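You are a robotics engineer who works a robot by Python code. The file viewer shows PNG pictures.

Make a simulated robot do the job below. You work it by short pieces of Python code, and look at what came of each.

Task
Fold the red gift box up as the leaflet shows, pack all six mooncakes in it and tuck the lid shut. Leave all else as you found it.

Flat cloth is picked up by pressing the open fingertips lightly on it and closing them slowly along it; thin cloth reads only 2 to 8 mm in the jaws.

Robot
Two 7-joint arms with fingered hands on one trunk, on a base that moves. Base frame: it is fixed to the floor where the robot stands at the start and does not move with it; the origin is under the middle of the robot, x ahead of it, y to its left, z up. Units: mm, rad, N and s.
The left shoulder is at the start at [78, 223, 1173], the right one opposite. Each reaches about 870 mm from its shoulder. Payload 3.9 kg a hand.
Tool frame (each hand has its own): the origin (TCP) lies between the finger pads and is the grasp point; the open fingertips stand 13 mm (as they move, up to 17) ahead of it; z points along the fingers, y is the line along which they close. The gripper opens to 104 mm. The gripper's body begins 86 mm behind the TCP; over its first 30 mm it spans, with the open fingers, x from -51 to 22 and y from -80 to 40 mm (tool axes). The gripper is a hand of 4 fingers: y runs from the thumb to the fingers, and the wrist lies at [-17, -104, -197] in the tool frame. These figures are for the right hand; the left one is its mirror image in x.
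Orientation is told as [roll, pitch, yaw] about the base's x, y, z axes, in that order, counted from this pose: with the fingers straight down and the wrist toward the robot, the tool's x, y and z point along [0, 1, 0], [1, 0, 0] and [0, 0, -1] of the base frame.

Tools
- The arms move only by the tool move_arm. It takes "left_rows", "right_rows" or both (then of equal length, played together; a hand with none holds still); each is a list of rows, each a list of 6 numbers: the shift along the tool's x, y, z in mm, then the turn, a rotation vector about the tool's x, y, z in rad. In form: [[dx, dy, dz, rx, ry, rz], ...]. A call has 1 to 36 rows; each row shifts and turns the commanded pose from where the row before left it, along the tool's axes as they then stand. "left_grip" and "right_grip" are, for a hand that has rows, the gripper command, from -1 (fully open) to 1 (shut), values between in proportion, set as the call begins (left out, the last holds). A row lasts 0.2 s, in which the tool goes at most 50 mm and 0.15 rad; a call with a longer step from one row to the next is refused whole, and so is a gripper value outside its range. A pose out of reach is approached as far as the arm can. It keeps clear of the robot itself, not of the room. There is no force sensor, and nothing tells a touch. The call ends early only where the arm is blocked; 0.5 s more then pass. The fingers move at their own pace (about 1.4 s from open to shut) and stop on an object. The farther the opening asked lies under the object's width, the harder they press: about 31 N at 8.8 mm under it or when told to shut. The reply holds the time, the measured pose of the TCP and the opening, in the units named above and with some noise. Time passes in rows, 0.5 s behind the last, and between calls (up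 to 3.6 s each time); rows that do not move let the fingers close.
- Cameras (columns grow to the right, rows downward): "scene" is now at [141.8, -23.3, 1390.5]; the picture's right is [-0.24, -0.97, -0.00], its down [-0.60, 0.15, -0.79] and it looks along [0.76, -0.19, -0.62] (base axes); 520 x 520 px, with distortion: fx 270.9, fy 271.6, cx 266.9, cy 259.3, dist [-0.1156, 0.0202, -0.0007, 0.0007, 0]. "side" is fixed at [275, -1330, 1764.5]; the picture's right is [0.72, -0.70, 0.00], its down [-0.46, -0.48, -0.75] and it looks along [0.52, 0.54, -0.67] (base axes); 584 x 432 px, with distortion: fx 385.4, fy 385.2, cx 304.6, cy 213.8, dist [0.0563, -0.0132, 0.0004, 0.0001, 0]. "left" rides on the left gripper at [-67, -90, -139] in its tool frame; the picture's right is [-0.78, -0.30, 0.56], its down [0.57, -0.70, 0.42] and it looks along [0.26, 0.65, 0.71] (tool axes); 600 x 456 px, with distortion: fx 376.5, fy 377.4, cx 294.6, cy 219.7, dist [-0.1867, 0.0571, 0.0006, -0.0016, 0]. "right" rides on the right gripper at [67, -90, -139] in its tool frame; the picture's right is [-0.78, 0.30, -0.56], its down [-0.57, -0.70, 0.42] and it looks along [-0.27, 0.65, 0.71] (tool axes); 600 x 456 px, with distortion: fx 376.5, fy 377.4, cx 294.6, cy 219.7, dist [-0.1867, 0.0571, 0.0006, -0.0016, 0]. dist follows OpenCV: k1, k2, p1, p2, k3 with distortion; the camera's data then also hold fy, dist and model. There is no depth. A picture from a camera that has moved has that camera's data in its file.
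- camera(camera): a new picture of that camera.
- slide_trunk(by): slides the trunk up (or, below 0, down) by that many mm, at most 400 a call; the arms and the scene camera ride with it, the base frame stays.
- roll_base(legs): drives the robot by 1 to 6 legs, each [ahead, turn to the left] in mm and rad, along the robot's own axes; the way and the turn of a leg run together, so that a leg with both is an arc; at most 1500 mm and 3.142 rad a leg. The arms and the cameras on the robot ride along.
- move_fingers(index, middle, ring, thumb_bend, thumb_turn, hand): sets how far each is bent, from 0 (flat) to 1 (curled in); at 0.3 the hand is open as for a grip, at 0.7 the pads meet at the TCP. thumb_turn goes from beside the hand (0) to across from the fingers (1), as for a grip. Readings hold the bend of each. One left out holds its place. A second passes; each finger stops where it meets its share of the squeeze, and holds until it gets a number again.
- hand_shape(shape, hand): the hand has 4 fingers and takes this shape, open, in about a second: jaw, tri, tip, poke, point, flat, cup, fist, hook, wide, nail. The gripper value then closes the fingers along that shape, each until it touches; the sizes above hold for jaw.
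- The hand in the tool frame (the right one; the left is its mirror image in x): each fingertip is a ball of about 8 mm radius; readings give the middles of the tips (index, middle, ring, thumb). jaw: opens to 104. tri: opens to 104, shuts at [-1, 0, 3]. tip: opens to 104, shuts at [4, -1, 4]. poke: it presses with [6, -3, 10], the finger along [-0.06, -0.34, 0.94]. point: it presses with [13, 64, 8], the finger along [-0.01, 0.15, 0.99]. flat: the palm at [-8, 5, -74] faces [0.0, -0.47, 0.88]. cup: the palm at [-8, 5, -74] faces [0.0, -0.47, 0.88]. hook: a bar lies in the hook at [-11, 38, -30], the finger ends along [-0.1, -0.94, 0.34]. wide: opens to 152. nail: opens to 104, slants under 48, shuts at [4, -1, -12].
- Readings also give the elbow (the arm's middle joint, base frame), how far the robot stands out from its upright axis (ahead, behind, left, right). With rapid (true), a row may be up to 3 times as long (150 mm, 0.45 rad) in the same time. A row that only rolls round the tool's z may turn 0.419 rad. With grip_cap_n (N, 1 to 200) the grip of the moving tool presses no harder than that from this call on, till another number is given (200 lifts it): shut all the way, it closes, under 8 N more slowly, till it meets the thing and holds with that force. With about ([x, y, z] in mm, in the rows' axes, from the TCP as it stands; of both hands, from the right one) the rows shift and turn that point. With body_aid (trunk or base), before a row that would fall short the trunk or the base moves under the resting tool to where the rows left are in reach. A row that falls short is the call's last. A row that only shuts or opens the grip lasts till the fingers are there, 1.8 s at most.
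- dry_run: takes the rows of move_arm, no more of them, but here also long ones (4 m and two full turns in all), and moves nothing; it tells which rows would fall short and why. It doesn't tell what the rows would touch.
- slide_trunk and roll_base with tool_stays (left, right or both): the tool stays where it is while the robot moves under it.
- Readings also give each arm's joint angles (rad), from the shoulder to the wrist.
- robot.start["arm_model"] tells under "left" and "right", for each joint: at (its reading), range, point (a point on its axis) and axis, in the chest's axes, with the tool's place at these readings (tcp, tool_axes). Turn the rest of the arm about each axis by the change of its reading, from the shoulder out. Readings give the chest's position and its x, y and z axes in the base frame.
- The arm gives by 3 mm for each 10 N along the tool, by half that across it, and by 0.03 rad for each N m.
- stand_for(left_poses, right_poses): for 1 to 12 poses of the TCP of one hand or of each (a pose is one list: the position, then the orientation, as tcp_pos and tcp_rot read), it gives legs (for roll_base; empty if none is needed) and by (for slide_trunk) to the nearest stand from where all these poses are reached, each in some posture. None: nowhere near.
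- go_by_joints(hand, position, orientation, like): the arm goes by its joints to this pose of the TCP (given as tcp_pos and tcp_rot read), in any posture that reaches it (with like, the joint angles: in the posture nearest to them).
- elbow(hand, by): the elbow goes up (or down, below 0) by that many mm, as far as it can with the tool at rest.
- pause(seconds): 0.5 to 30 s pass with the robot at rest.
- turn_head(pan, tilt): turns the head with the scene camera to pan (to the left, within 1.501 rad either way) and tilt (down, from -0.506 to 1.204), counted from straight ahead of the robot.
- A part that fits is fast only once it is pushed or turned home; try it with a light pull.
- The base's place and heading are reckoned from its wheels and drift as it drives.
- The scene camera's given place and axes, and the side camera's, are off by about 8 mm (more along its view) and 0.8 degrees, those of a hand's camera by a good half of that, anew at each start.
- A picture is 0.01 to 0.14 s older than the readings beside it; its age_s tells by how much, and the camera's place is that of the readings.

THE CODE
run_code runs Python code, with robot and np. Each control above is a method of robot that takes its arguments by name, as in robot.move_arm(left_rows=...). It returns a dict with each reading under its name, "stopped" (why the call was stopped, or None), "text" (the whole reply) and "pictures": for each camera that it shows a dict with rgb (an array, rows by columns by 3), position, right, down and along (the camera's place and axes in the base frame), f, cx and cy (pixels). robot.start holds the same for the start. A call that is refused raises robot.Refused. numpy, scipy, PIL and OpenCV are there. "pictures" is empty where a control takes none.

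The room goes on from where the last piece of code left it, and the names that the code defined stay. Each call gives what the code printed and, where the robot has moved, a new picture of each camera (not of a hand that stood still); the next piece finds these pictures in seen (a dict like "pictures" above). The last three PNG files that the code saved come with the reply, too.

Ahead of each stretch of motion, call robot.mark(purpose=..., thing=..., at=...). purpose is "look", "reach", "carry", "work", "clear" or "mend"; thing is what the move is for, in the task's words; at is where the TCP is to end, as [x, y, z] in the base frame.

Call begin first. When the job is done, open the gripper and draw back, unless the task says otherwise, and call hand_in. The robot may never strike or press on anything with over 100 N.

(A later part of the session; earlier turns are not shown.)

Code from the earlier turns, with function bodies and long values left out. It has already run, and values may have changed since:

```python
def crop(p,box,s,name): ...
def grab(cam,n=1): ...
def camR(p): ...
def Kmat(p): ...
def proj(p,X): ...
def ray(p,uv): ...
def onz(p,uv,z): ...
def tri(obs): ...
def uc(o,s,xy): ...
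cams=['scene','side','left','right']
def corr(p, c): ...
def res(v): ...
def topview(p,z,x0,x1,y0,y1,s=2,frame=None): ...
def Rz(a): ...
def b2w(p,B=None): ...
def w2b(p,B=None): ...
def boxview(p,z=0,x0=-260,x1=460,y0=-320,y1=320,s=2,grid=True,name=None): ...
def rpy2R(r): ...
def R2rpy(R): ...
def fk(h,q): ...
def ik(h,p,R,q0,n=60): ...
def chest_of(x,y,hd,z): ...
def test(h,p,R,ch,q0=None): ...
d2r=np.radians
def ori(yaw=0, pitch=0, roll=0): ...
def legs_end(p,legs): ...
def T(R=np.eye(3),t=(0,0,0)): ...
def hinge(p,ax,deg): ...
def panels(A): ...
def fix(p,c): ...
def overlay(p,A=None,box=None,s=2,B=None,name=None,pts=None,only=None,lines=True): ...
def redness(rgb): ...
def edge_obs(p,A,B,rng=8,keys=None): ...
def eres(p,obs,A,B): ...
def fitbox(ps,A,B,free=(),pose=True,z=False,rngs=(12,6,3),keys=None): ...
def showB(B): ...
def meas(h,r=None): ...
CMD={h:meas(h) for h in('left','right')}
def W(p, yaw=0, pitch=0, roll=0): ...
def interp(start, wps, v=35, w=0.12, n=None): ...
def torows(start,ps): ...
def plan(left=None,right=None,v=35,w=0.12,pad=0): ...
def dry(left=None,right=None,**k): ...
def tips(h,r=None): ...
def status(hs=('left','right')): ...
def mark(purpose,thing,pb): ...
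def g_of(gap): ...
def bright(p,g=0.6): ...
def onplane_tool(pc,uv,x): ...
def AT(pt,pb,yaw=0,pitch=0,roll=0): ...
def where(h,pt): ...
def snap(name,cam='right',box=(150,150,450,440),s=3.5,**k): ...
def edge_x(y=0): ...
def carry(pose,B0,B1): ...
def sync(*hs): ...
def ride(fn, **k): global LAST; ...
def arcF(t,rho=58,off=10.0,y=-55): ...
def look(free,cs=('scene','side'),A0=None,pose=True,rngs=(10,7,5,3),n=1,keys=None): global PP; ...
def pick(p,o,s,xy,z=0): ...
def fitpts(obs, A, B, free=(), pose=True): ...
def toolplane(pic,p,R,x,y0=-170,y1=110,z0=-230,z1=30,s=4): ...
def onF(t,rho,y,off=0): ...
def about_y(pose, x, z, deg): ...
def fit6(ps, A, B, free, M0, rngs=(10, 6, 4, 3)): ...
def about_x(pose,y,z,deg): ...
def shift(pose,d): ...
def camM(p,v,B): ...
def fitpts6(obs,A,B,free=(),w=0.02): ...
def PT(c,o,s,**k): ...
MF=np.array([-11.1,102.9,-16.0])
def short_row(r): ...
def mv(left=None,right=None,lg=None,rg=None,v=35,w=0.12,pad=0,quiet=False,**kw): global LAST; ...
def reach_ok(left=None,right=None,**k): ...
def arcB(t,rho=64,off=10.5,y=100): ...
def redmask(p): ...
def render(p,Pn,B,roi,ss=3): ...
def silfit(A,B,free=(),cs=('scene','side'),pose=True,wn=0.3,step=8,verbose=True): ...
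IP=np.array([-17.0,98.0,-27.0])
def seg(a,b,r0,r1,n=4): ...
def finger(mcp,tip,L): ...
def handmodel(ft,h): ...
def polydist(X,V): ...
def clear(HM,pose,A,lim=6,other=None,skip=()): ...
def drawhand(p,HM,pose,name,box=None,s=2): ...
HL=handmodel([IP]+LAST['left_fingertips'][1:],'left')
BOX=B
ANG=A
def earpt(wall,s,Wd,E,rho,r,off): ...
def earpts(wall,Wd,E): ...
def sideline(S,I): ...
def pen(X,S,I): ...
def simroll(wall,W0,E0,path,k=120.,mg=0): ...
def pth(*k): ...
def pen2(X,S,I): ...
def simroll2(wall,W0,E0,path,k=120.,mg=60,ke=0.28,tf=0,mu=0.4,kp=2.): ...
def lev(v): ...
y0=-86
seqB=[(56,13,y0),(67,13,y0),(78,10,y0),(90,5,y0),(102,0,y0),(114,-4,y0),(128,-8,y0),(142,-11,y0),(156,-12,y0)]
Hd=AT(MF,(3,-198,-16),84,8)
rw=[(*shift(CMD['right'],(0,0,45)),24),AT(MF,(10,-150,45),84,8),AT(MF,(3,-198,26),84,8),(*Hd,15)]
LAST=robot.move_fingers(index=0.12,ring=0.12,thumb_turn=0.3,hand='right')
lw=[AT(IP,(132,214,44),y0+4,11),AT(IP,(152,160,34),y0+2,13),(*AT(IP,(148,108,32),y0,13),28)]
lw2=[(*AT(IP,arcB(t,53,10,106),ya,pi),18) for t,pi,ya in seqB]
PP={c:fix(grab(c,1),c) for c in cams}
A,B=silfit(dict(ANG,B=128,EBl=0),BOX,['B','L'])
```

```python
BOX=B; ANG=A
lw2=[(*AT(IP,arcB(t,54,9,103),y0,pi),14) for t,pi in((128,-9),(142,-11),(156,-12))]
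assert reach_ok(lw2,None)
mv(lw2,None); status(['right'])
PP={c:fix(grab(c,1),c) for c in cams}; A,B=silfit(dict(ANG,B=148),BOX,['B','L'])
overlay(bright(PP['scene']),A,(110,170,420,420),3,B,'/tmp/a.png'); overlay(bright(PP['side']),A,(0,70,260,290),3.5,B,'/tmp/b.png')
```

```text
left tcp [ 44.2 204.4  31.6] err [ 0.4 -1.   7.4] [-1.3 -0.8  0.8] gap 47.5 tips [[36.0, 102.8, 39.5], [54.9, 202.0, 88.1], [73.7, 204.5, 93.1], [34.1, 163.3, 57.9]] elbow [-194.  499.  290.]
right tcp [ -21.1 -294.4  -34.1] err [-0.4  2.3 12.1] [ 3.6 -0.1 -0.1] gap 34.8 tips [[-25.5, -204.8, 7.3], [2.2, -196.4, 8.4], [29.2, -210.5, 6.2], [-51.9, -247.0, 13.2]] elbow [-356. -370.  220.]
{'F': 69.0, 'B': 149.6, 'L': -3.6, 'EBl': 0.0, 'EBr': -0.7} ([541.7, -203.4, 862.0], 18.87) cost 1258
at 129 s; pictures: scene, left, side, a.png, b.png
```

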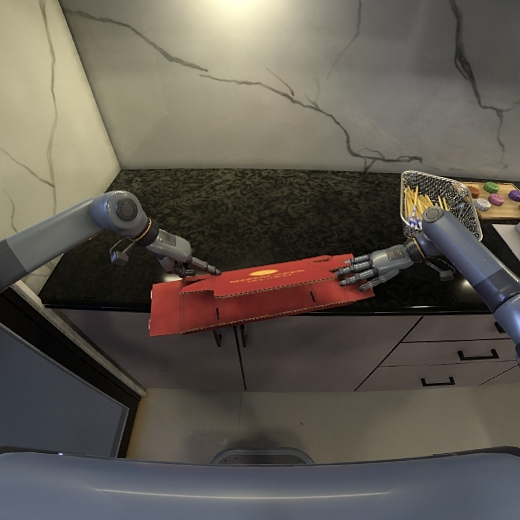

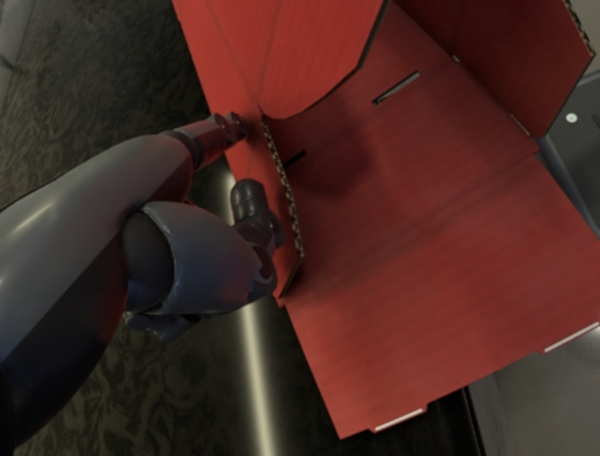

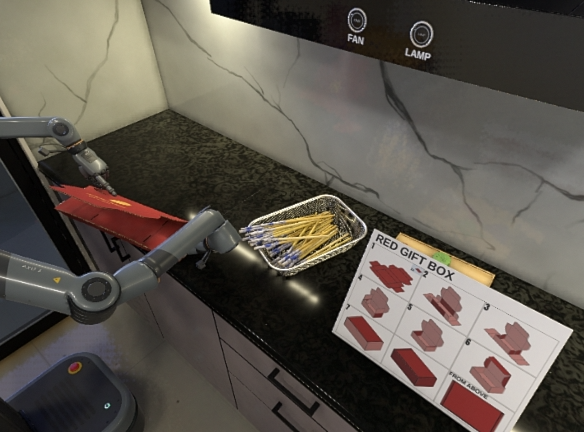

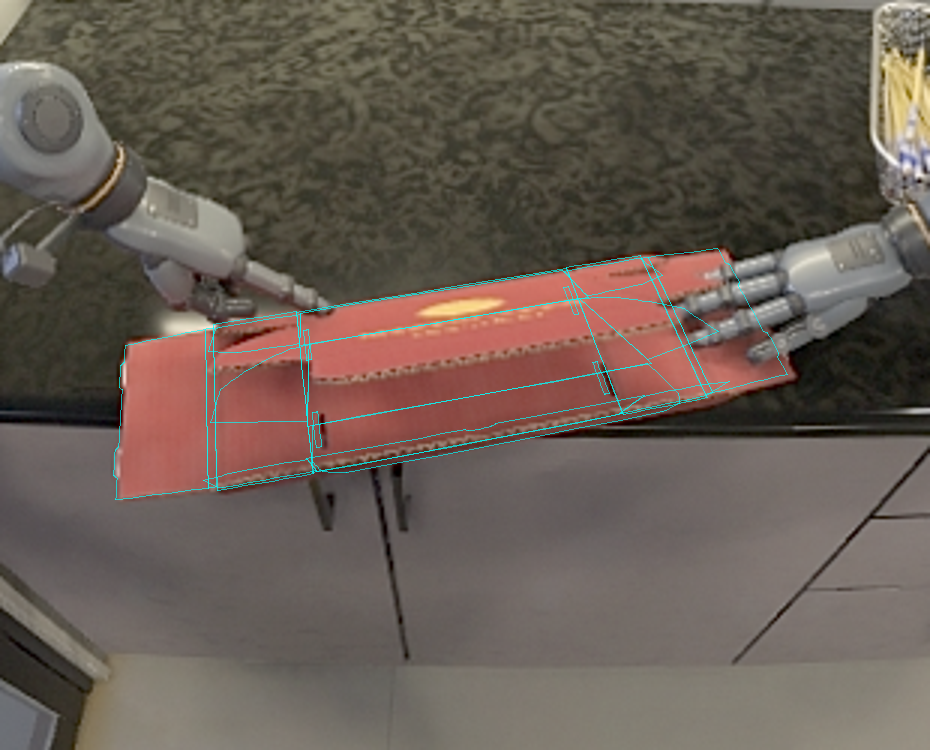

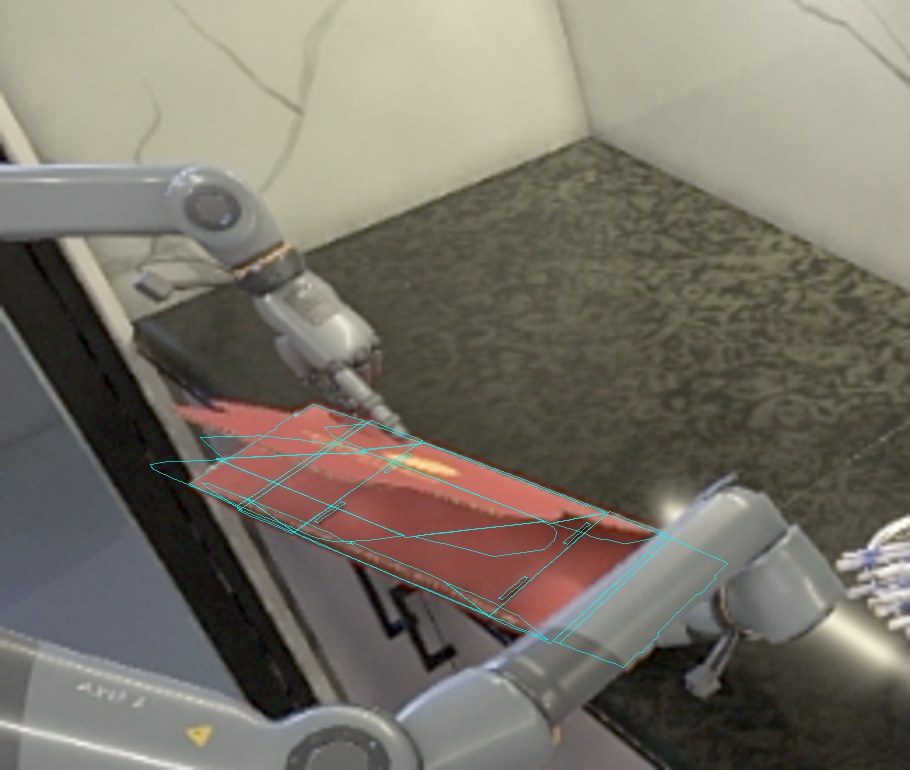

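```python
A,B=silfit(dict(ANG,B=136,L=0),B,['B'],step=4)
overlay(bright(PP['scene']),A,(110,170,420,420),3,B,'/tmp/a.png'); overlay(bright(PP['side']),A,(0,70,260,290),3.5,B,'/tmp/b.png'); overlay(bright(PP['left']),A,None,1.6,B,'/tmp/c.png')
BOX0=BOX; BOX=B; print(tips('left').round(1),edge_x(0),edge_x(106)); BOX=BOX0
```

```text
{'F': 69.0, 'B': 136.3, 'L': 0.0, 'EBl': 0.0, 'EBr': -0.7} ([541.3, -203.0, 862.0], 18.9) cost 1135
[[ 39.7  97.5  39.5]
 [ 61.3 196.2  88.1]
 [ 80.2 198.1  93.1]
 [ 39.5 158.   57.9]] -58.549010227745335 -34.657089703874675
at 129 s; pictures: a.png, b.png, c.png
```

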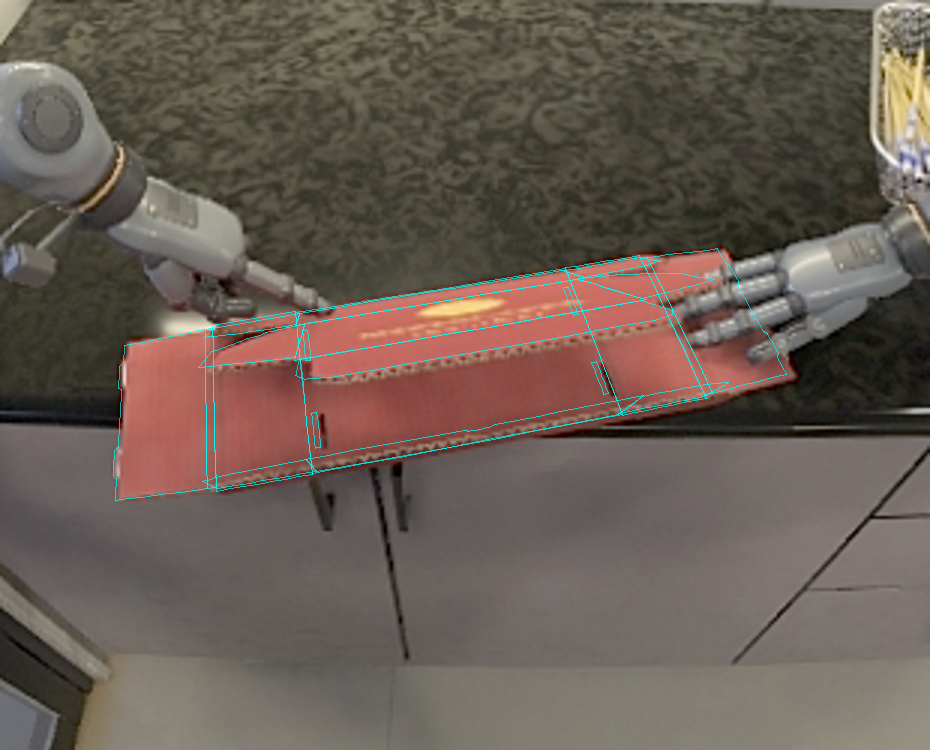

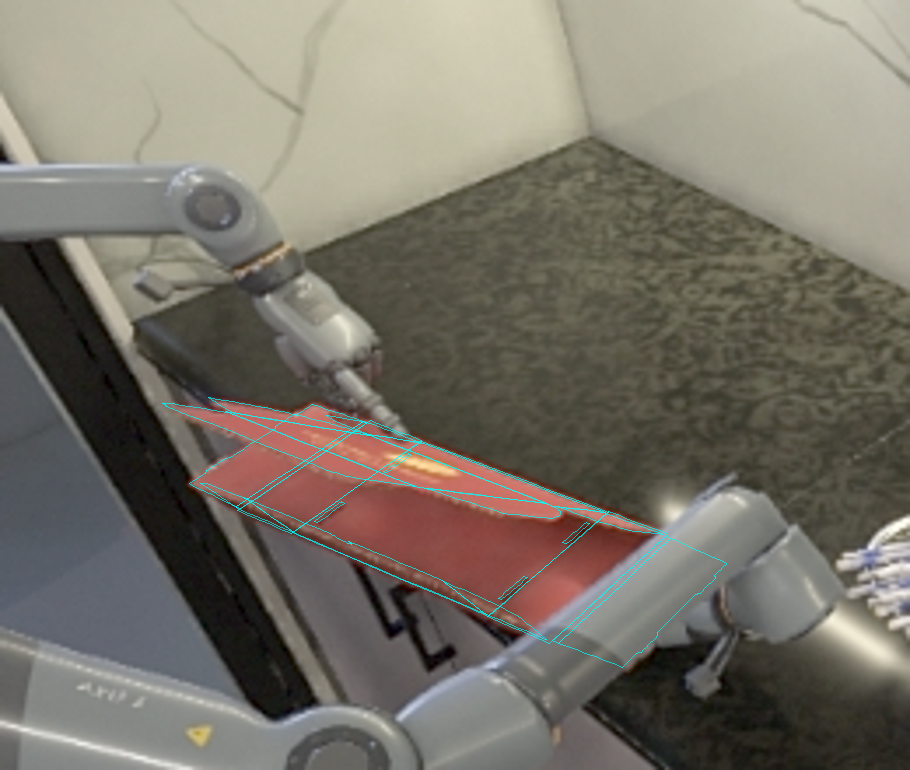

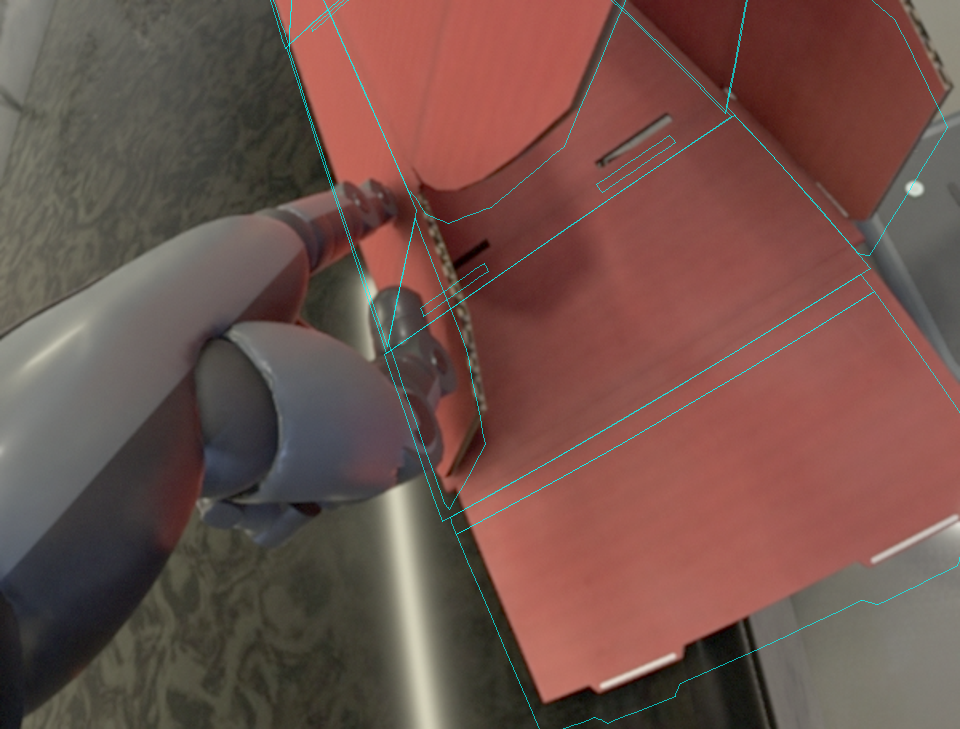

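```python
BOX=B; ANG=A
t_=(*shift(CMD['left'],(-9,0,-19)),8)
mv([t_],None)
PP={c:fix(grab(c,1),c) for c in cams}
res=[silfit(dict(ANG,B=b),BOX,['B'],step=3) for b in(148,156)]
A,B=res[0]
overlay(bright(PP['scene']),A,(110,170,420,420),3,B,'/tmp/a.png',pts=b2w(tips('left'))); overlay(bright(PP['side']),A,(0,70,260,290),3.5,B,'/tmp/b.png',pts=b2w(tips('left')))
```

```text
left tcp [ 47.6 198.8  21.2] err [ 6.4 -1.1 16. ] [-4.3 -1.8  2.1] gap 50.5 tips [[38.8, 96.3, 36.6], [58.3, 199.3, 77.7], [77.1, 202.0, 82.6], [37.2, 158.7, 52.7]] elbow [-188.  506.  285.]
{'F': 69.0, 'B': 146.9, 'L': 0.0, 'EBl': 0.0, 'EBr': -0.7} ([540.7, -203.2, 862.0], 19.41) cost 1283
{'F': 69.0, 'B': 147.2, 'L': 0.0, 'EBl': 0.0, 'EBr': -0.7} ([541.8, -202.1, 862.0], 19.82) cost 1330
at 130 s; pictures: scene, left, side, a.png, b.png
```

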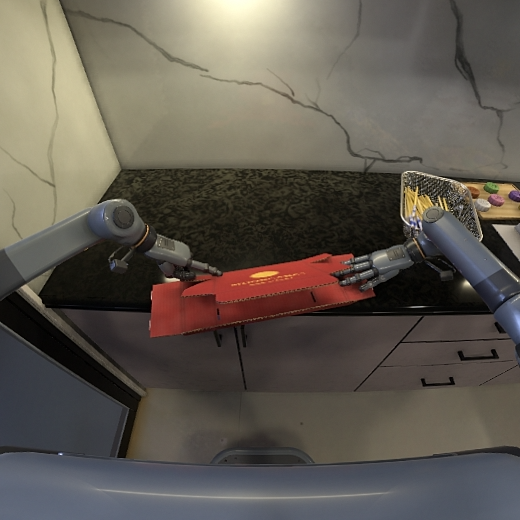

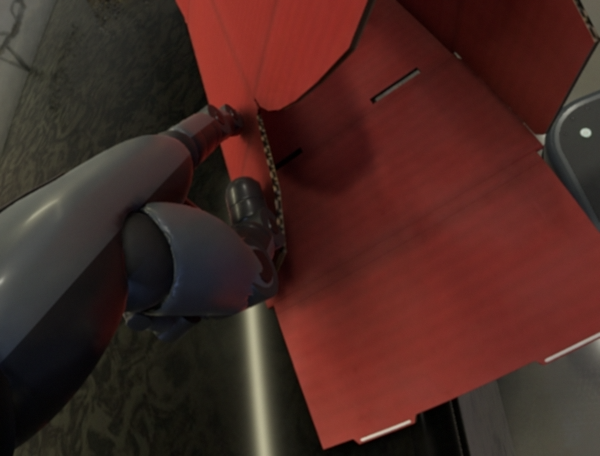

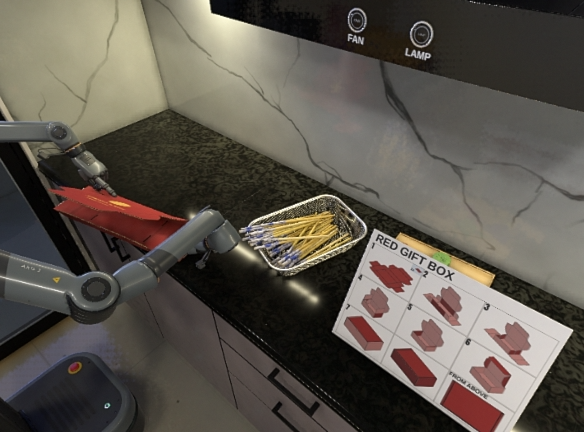

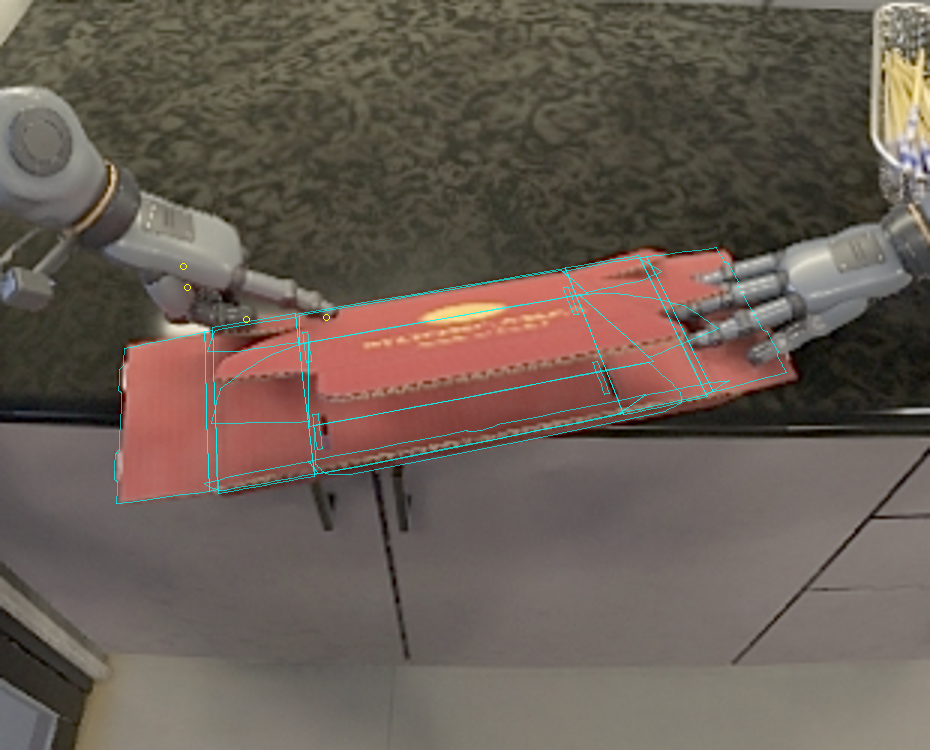

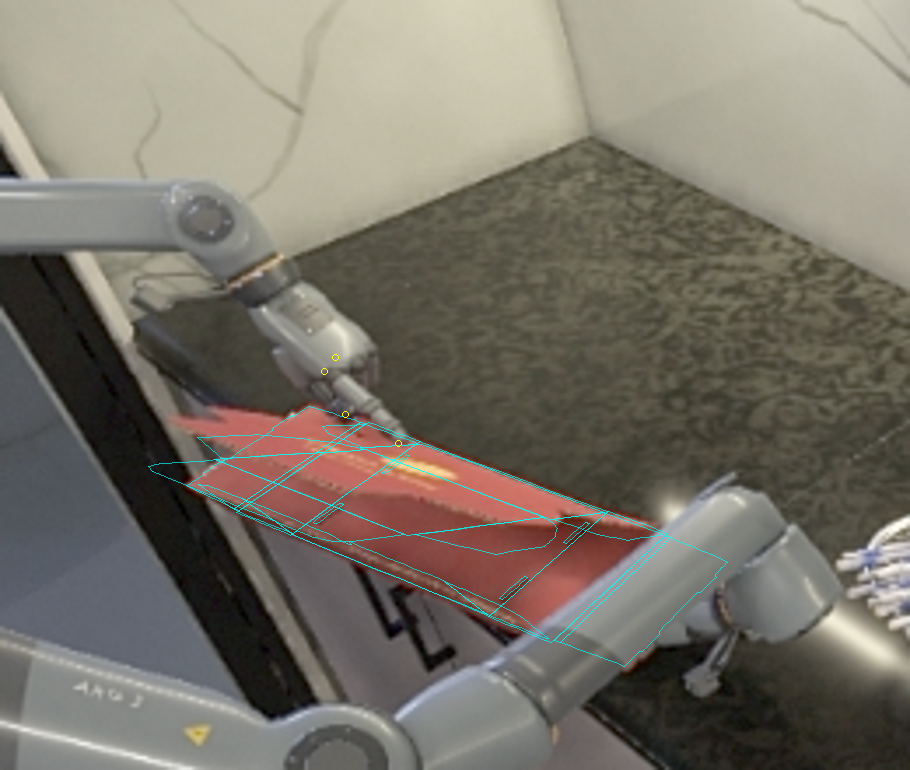

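```python
A,B=silfit(dict(ANG,B=139),BOX,['B'],step=1.5)
crop(bright(PP['scene']),(250,225,400,320),6,'/tmp/a.png')
BOX=B
back=[(*shift(CMD['left'],(9,0,19)),10)]+[(*AT(IP,arcB(t,53,10,104),y0,pi),13) for t,pi in((132,-9),(114,-4),(100,1),(86,7),(72,12))]+[(*AT(IP,(128,108,36),y0,13),10),(*AT(IP,(140,125,33),y0,13),18),(*AT(IP,(134,172,31),y0+2,12),28)]
sw=[(0,53,14),(25,55,12),(50,57,10),(75,56,10),(100,53,10),(122,49,10)]
ear=[(*AT(IP,earpt('B',1,b,E,40,52,o),-82,10),22) for E,b,o in sw]
for (E,b,o),w_ in zip(sw,ear): print(E,earpt('B',1,b,E,40,52,o).round(),clear(HL,w_,dict(ANG,B=b,EBl=E)))
print(reach_ok(back+ear,None))
```

```text
{'F': 69.0, 'B': 138.0, 'L': 0.0, 'EBl': 0.0, 'EBr': -0.7} ([539.4, -202.0, 862.0], 19.32) cost 1180
0 [115. 173.  23.] index/EBl -9, indextip/EBl -3, thumb/counter 3, thumbtip/counter 3, middle/counter 4
25 [ 93. 173.  38.] index/EBl -1, indextip/EBl -0
50 [ 73. 162.  51.] indextip/EBl 2, index/EBl 3
75 [ 62. 144.  59.] indextip/EBl 2
100 [ 61. 121.  63.] indextip/EBl 2
122 [ 68. 102.  62.] indextip/EBl 2
True
at 130 s; pictures: scene, side, a.png
```

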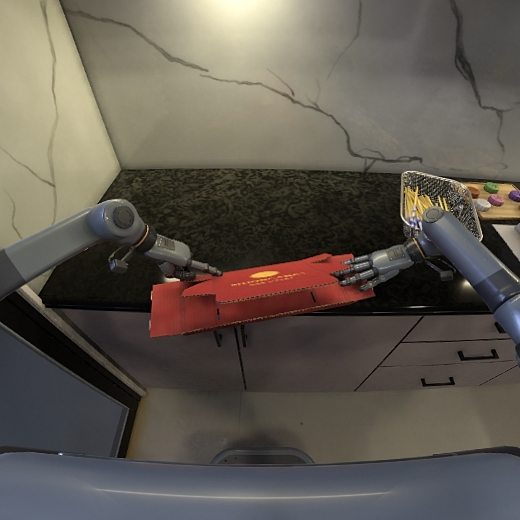

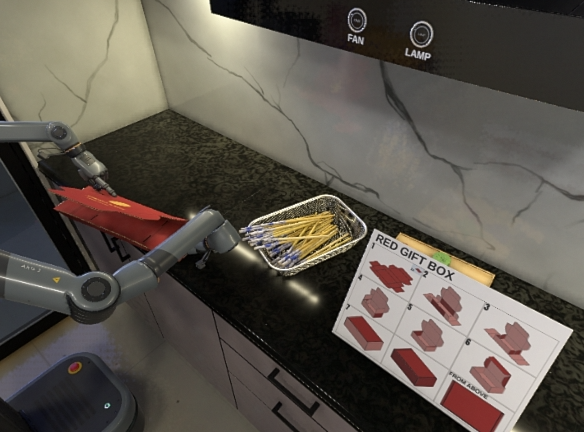

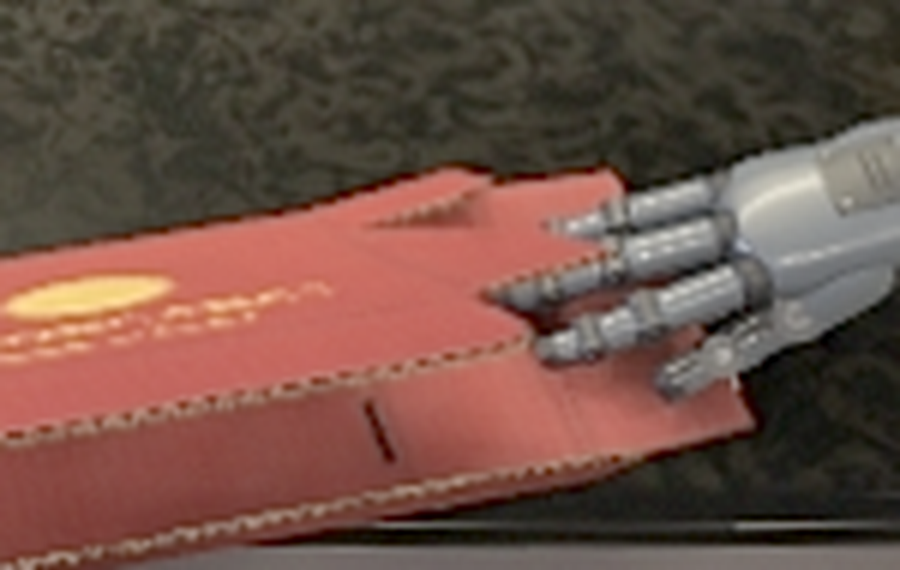

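```python
ear=[(*AT(IP,(113,175,32),-82,11),22)]+ear[1:]
mark('work','back-left ear of the red gift box',w2b(ear[-1][0]))
mv(back+ear,None); status(['right'])
PP={c:fix(grab(c,1),c) for c in cams}
A,B=silfit(dict(ANG,B=52,EBl=115),BOX,['B','EBl','EBr'],step=6)
overlay(bright(PP['scene']),A,(110,130,420,380),3,B,'/tmp/a.png',pts=b2w(tips('left'))); overlay(bright(PP['side']),A,(10,70,270,290),3.5,B,'/tmp/b.png');overlay(bright(PP['left']),A,None,1.6,B,'/tmp/c.png')
```

```text
left tcp [ 73.2 192.9  23.5] err [ 0.7 -1.9  5.3] [-0.6 -0.4  0.1] gap 50.1 tips [[69.4, 98.7, 72.2], [81.3, 211.6, 77.3], [99.8, 216.9, 81.6], [64.5, 162.9, 62.8]] elbow [-212.  519.  249.]
right tcp [ -29.1 -299.4  -33.6] err [-0.5  2.2 12.6] [ 3.5  0.  -0.1] gap 35.1 tips [[-30.2, -209.6, 7.6], [-2.3, -202.2, 8.7], [24.2, -217.2, 6.4], [-57.1, -251.1, 12.4]] elbow [-366. -363.  220.]
{'F': 69.0, 'B': 56.7, 'L': 0.0, 'EBl': 122.1, 'EBr': 2.1} ([538.7, -208.5, 862.0], 18.65) cost 1112
at 138 s; pictures: scene, left, side, a.png, b.png, c.png
```

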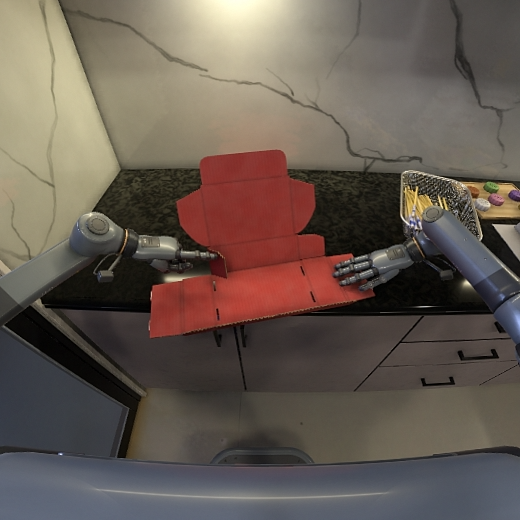

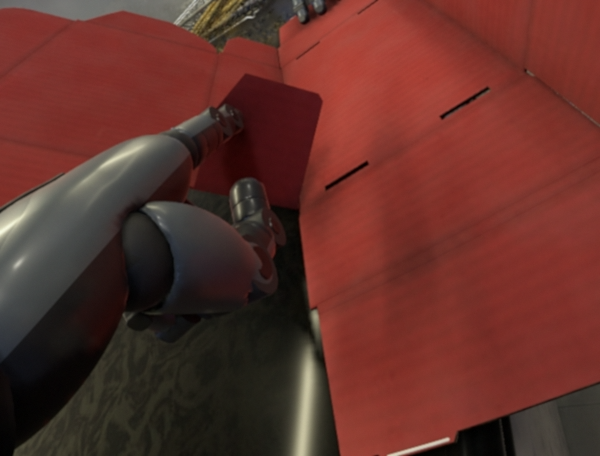

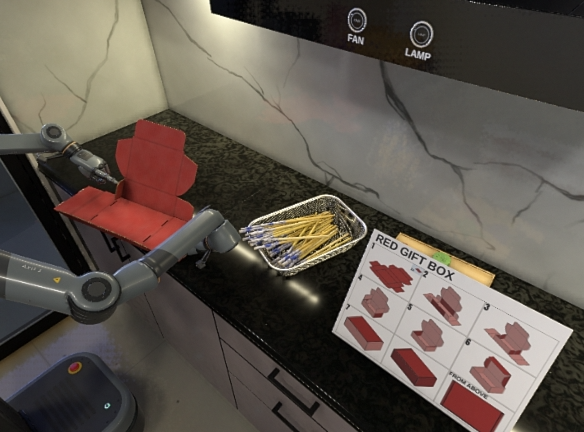

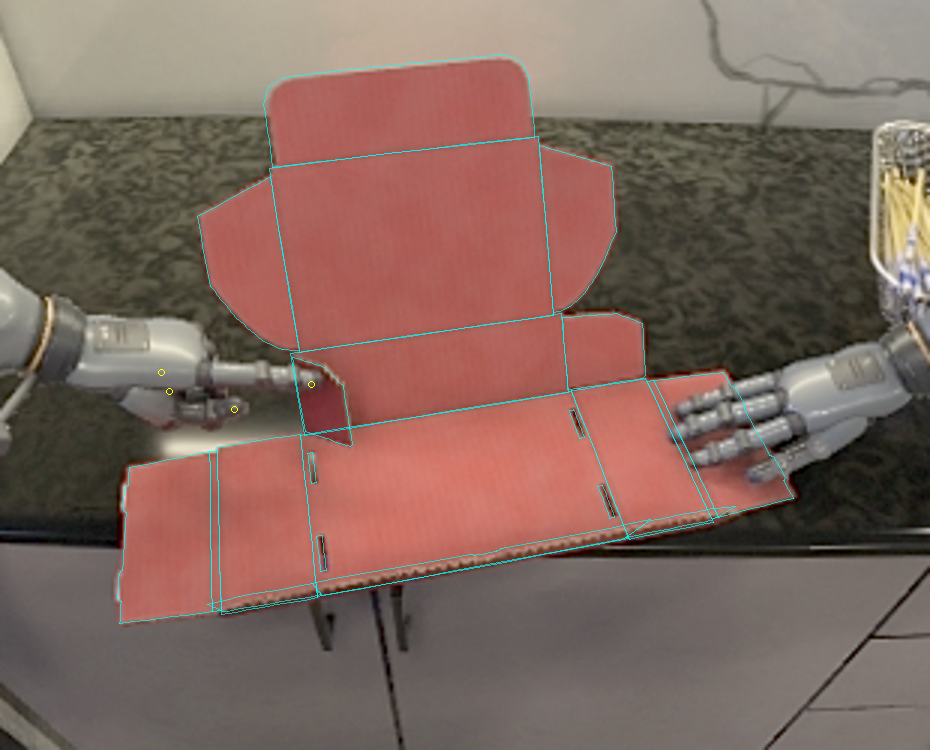

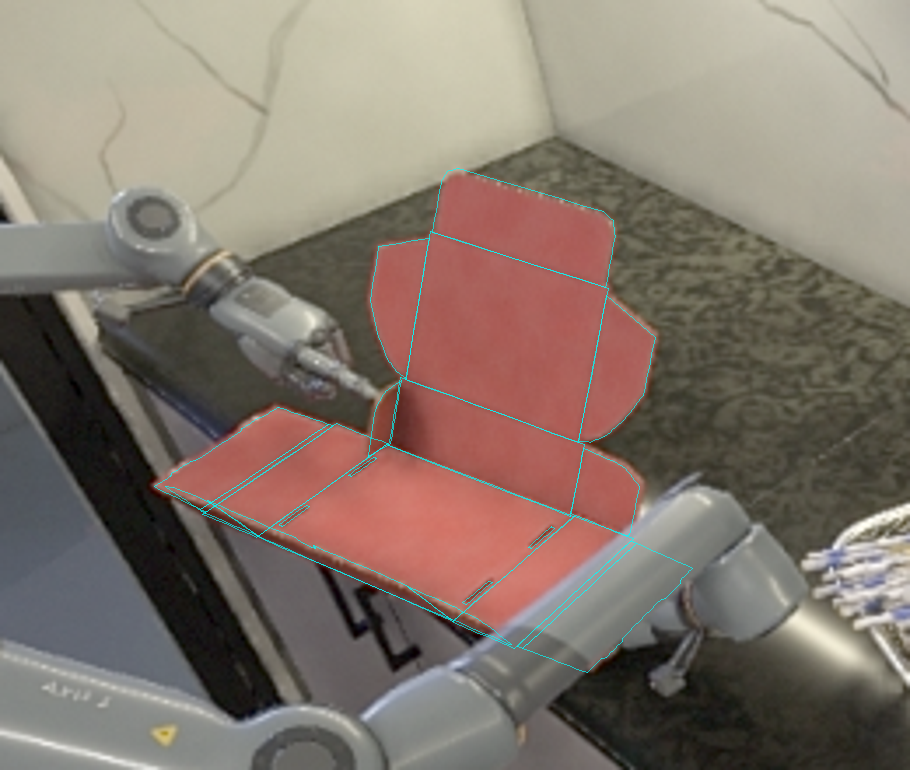

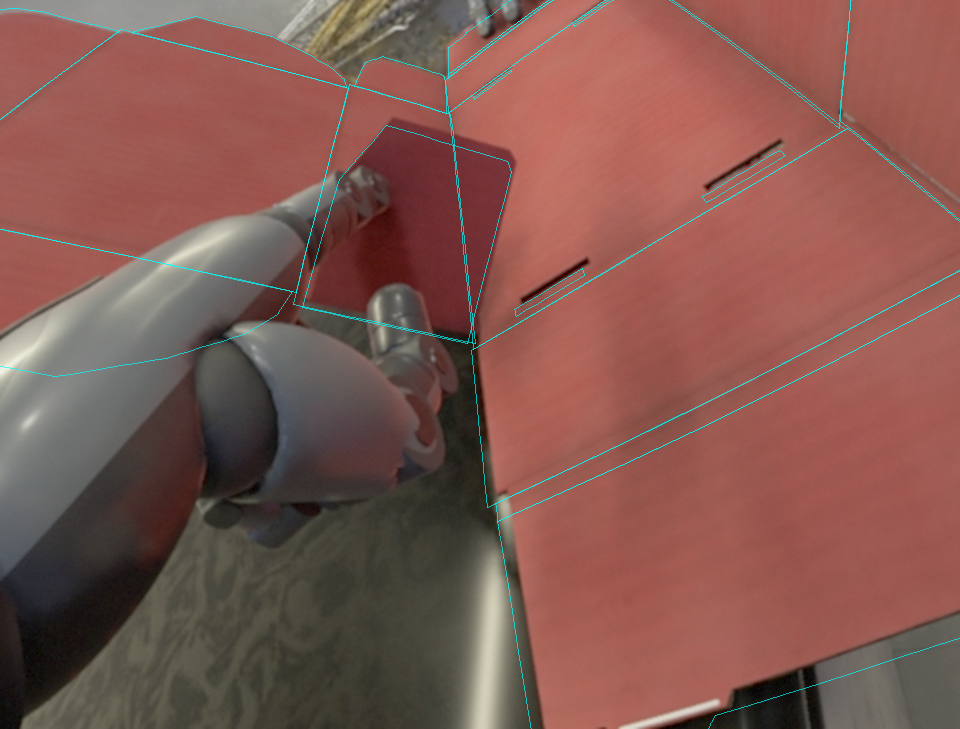

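```python
BOX=B; ANG=dict(A,EBr=0)
go=[(*AT(IP,(60,135,60),-82,10),22),AT(IP,(50,185,58),-80,8),AT(IP,(-30,222,58),-74,4),AT(IP,(-108,218,42),-66,0),(*AT(IP,(-112,180,35),-64,0),25)]
sw=[(20,70,11,-64,-1),(45,71,10,-64,-3),(70,71,10,-66,-5),(95,69,10,-68,-8),(124,65,10,-70,-12)]
ear=[(*AT(IP,earpt('F',1,b,E,38,53,o),ya,pi),24) for E,b,o,ya,pi in sw]
print([clear(HL,w_,dict(ANG,EBl=62),lim=6) for w_ in interp(CMD['left'],go)])
for (E,b,o,ya,pi),w_ in zip(sw,ear): print(E,earpt('F',1,b,E,38,53,o).round(),clear(HL,w_,dict(ANG,F=b,EBl=62,EFl=E)))
assert reach_ok(go+ear,None)
mark('work','front-left ear of the red gift box',w2b(ear[-1][0]))
mv(go+ear,None,v=38)
PP={c:fix(grab(c,1),c) for c in cams}
A,B=silfit(dict(ANG,EBl=62,EFl=120,F=66),BOX,['B','F','EBl','EFl'],step=5)
overlay(bright(PP['scene']),A,(110,130,420,380),3,B,'/tmp/a.png',pts=b2w(tips('left'))); overlay(bright(PP['side']),A,(10,70,270,290),3.5,B,'/tmp/b.png');overlay(bright(PP['left']),A,None,1.6,B,'/tmp/c.png')
```

```text
['index/EBl -4, indextip/EBl 5', 'index/EBl -9, indextip/EBl -6', 'indextip/EBl 1, index/EBl 5', '', '', '', '', '', '', '', 'indextip/EFl 6', 'index/EFl 5, indextip/EFl 5']
20 [-85. 174.  38.] index/EFl 0, indextip/EFl 0
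45 [-63. 165.  45.] indextip/EFl 1, index/EFl 2
70 [-48. 148.  50.] indextip/EFl 1, index/EFl 4
95 [-43. 126.  54.] indextip/EFl 1, index/EFl 6
124 [-50.  99.  55.] indextip/EFl 1
left tcp [-69.8 198.4  50.3] err [-0.9 -2.   1.8] [-0.4 -0.5  0.1] gap 51.9 tips [[-49.6, 92.0, 61.6], [-58.5, 198.1, 106.7], [-40.9, 205.4, 111.7], [-67.7, 155.3, 75.9]] elbow [-243.  558.  305.]
{'F': 67.7, 'B': 55.9, 'L': 0.0, 'EBl': 62.3, 'EBr': 0.0, 'EFl': 121.3} ([538.1, -209.7, 862.0], 19.01) cost 1542
at 143 s; pictures: scene, left, side, a.png, b.png, c.png
```

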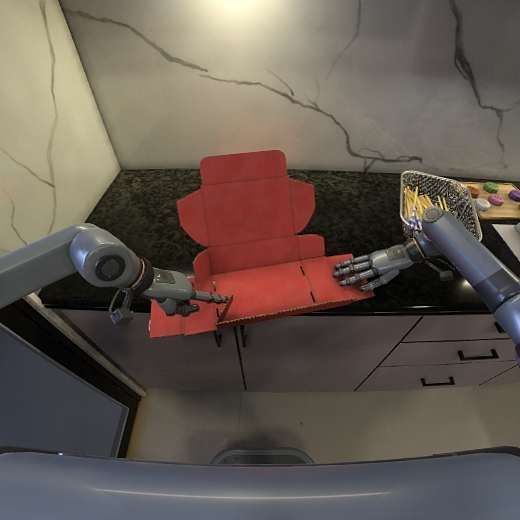

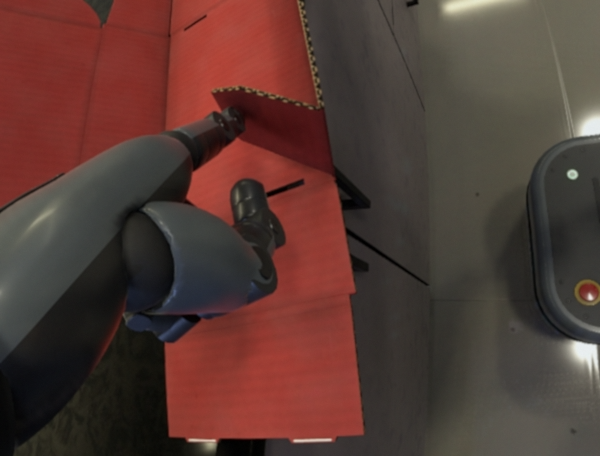

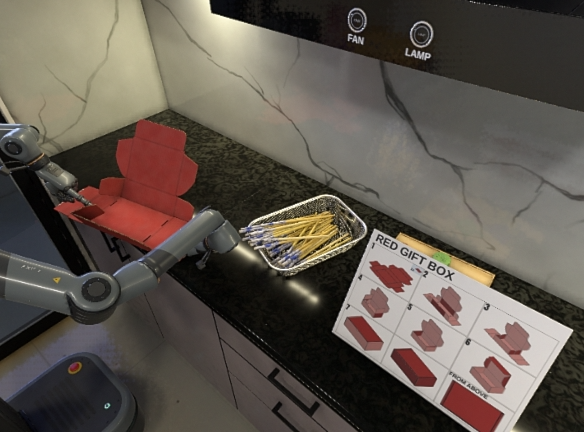

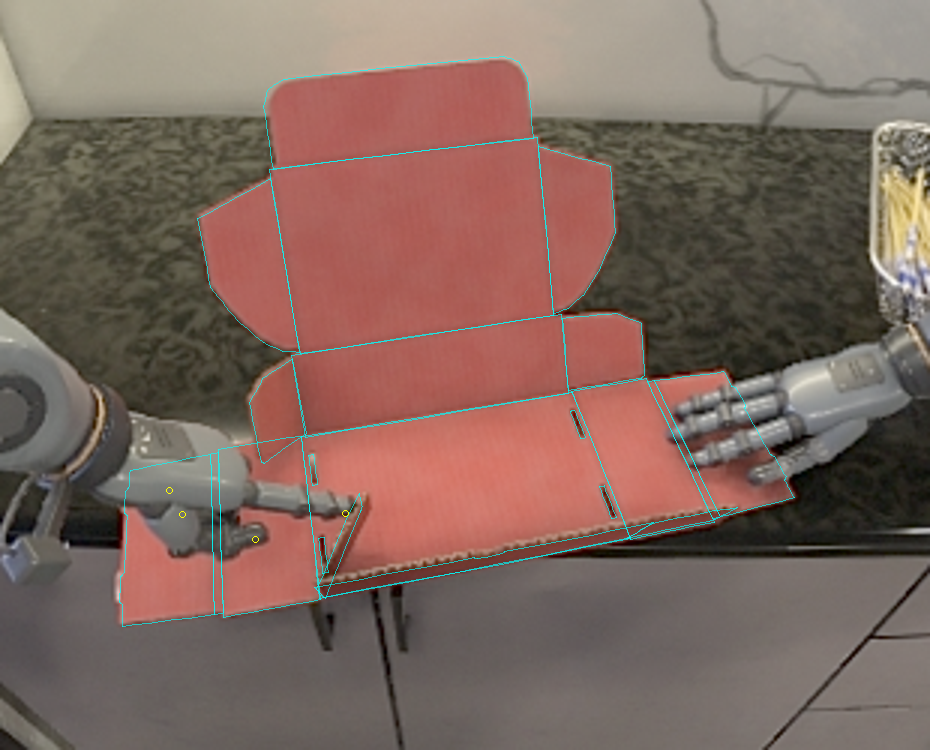

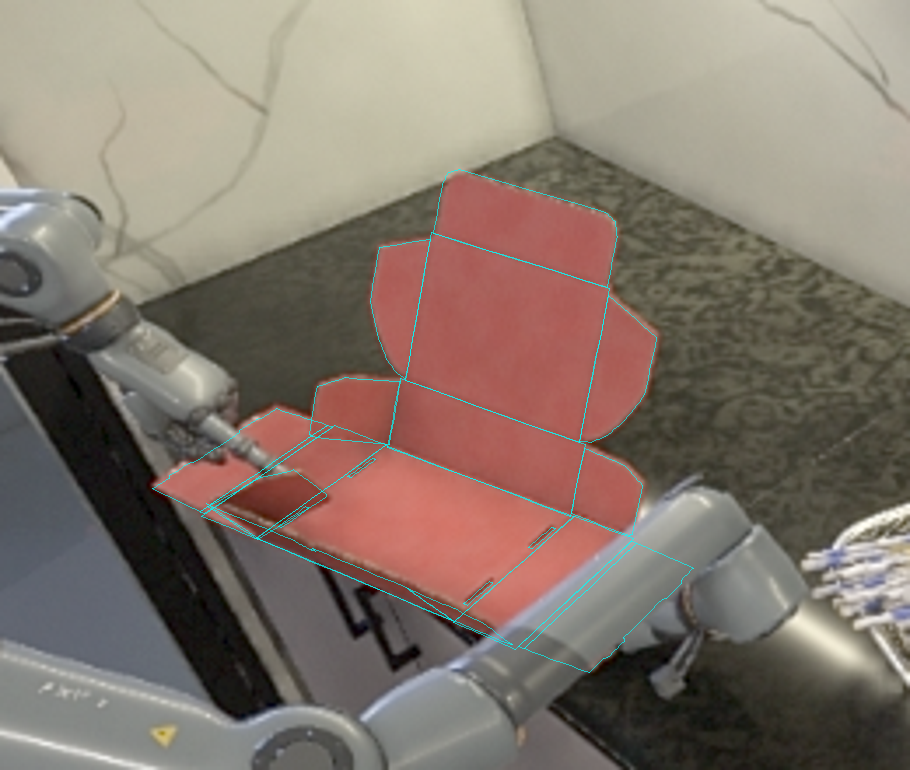

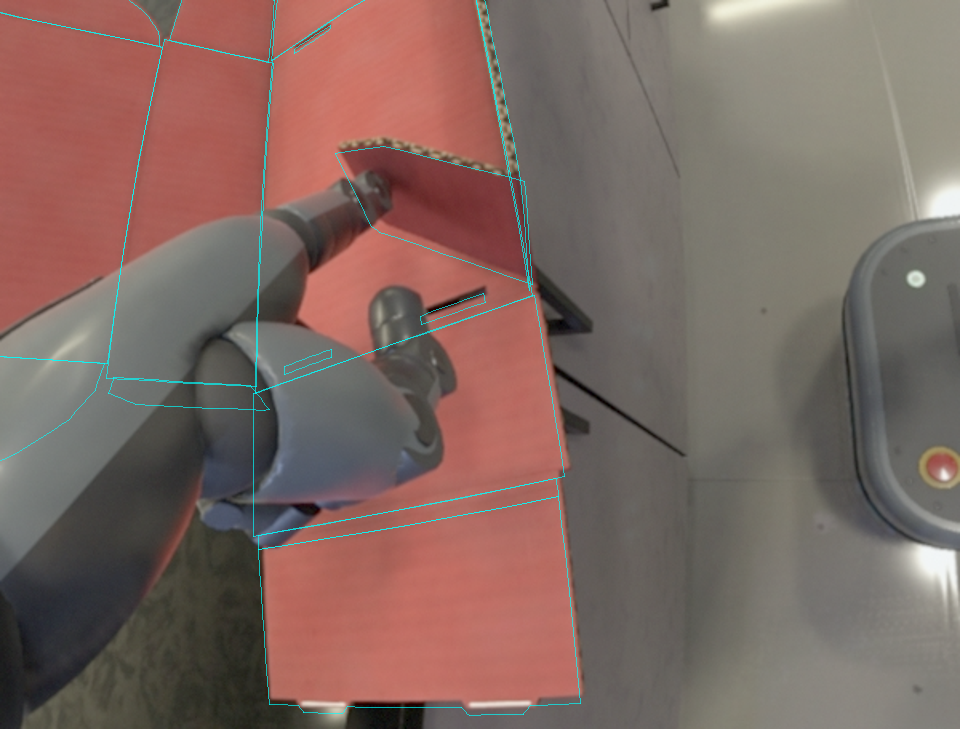

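```python
BOX=B; ANG=dict(A,EFl=64,F=69)
print(LAST['left_bend'],LAST['left_fingertips'],edge_x(0),edge_x(-200),edge_x(200))
thT=d2r(6.2); e0=edge_x(0)
cT=BOX['c']+Rz(thT)@np.array([-(abs(e0)*np.cos(BOX['th']-thT)-46),0,0])
BT=dict(c=cT,th=thT); print(showB(BT))
lw=[(*AT(IP,(-42,125,58),-70,-12),22),(*AT(IP,(-36,128,92),-72,-12),30),AT(IP,(-20,70,118),-76,-11),AT(IP,(-8,0,100),-82,-9)]
r0=shift(CMD['right'],(0,0,7)); 
def lerpB(B0,B1,t): return dict(c=B0['c']+(B1['c']-B0['c'])*t,th=B0['th']+(B1['th']-B0['th'])*t)
rw=[CMD['right']]*3+[r0]+[(*carry(r0,BOX,lerpB(BOX,BT,t)),14) for t in(0.28,0.56,0.84,1.12)]
print([clear(HL,w_,ANG,lim=8) for w_ in interp(CMD['left'],lw)])
assert reach_ok(lw,rw)
mark('work','red gift box (turn it square to the counter)',w2b(rw[-1][0]))
mv(lw,rw)
PP={c:fix(grab(c,1),c) for c in cams}
A,B=silfit(ANG,BT,['B','F','EBl','EFl'],step=8)
overlay(bright(PP['scene']),A,(110,130,420,380),3,B,'/tmp/a.png'); overlay(bright(PP['side']),A,(10,70,270,290),3.5,B,'/tmp/b.png');overlay(bright(PP['left']),A,None,1.6,B,'/tmp/c.png')
```

```text
[0.0, 1.0, 1.0, 1.0, 0.99] [[-17.6, 102.5, -32.3], [10.7, -7.0, -56.1], [29.7, -8.8, -60.8], [-12.8, 35.3, -33.3]] -54.50977603726997 -99.97690203231872 -9.042650042221219
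([531.0, -210.5, 862.0], 6.2)
['', 'index/EFl 4', '', '', '', '', '', '', '']
left tcp [ -5.4 101.1  91.3] err [-0.1 -1.3  2.6] [-0.3 -0.5 -0.1] gap 46.1 tips [[-9.3, 1.8, 101.0], [5.1, 101.2, 147.9], [23.8, 104.8, 152.9], [-12.7, 59.8, 119.0]] elbow [-160.  479.  267.]
right tcp [ -98.7 -278.1  -31.2] err [4.6 0.  8. ] [ 2.3 -0.8 -0.8] gap 36.5 tips [[-76.9, -190.0, 6.4], [-47.6, -191.2, 8.1], [-27.3, -212.3, 6.9], [-116.6, -223.4, 14.5]] elbow [-478. -393.  245.]
{'F': 71.9, 'B': 56.2, 'L': 0.0, 'EBl': 62.4, 'EBr': 0.0, 'EFl': 66.0} ([525.0, -212.3, 862.0], 8.32) cost 1759
at 146 s; pictures: scene, right, left, side, a.png, b.png, c.png
```

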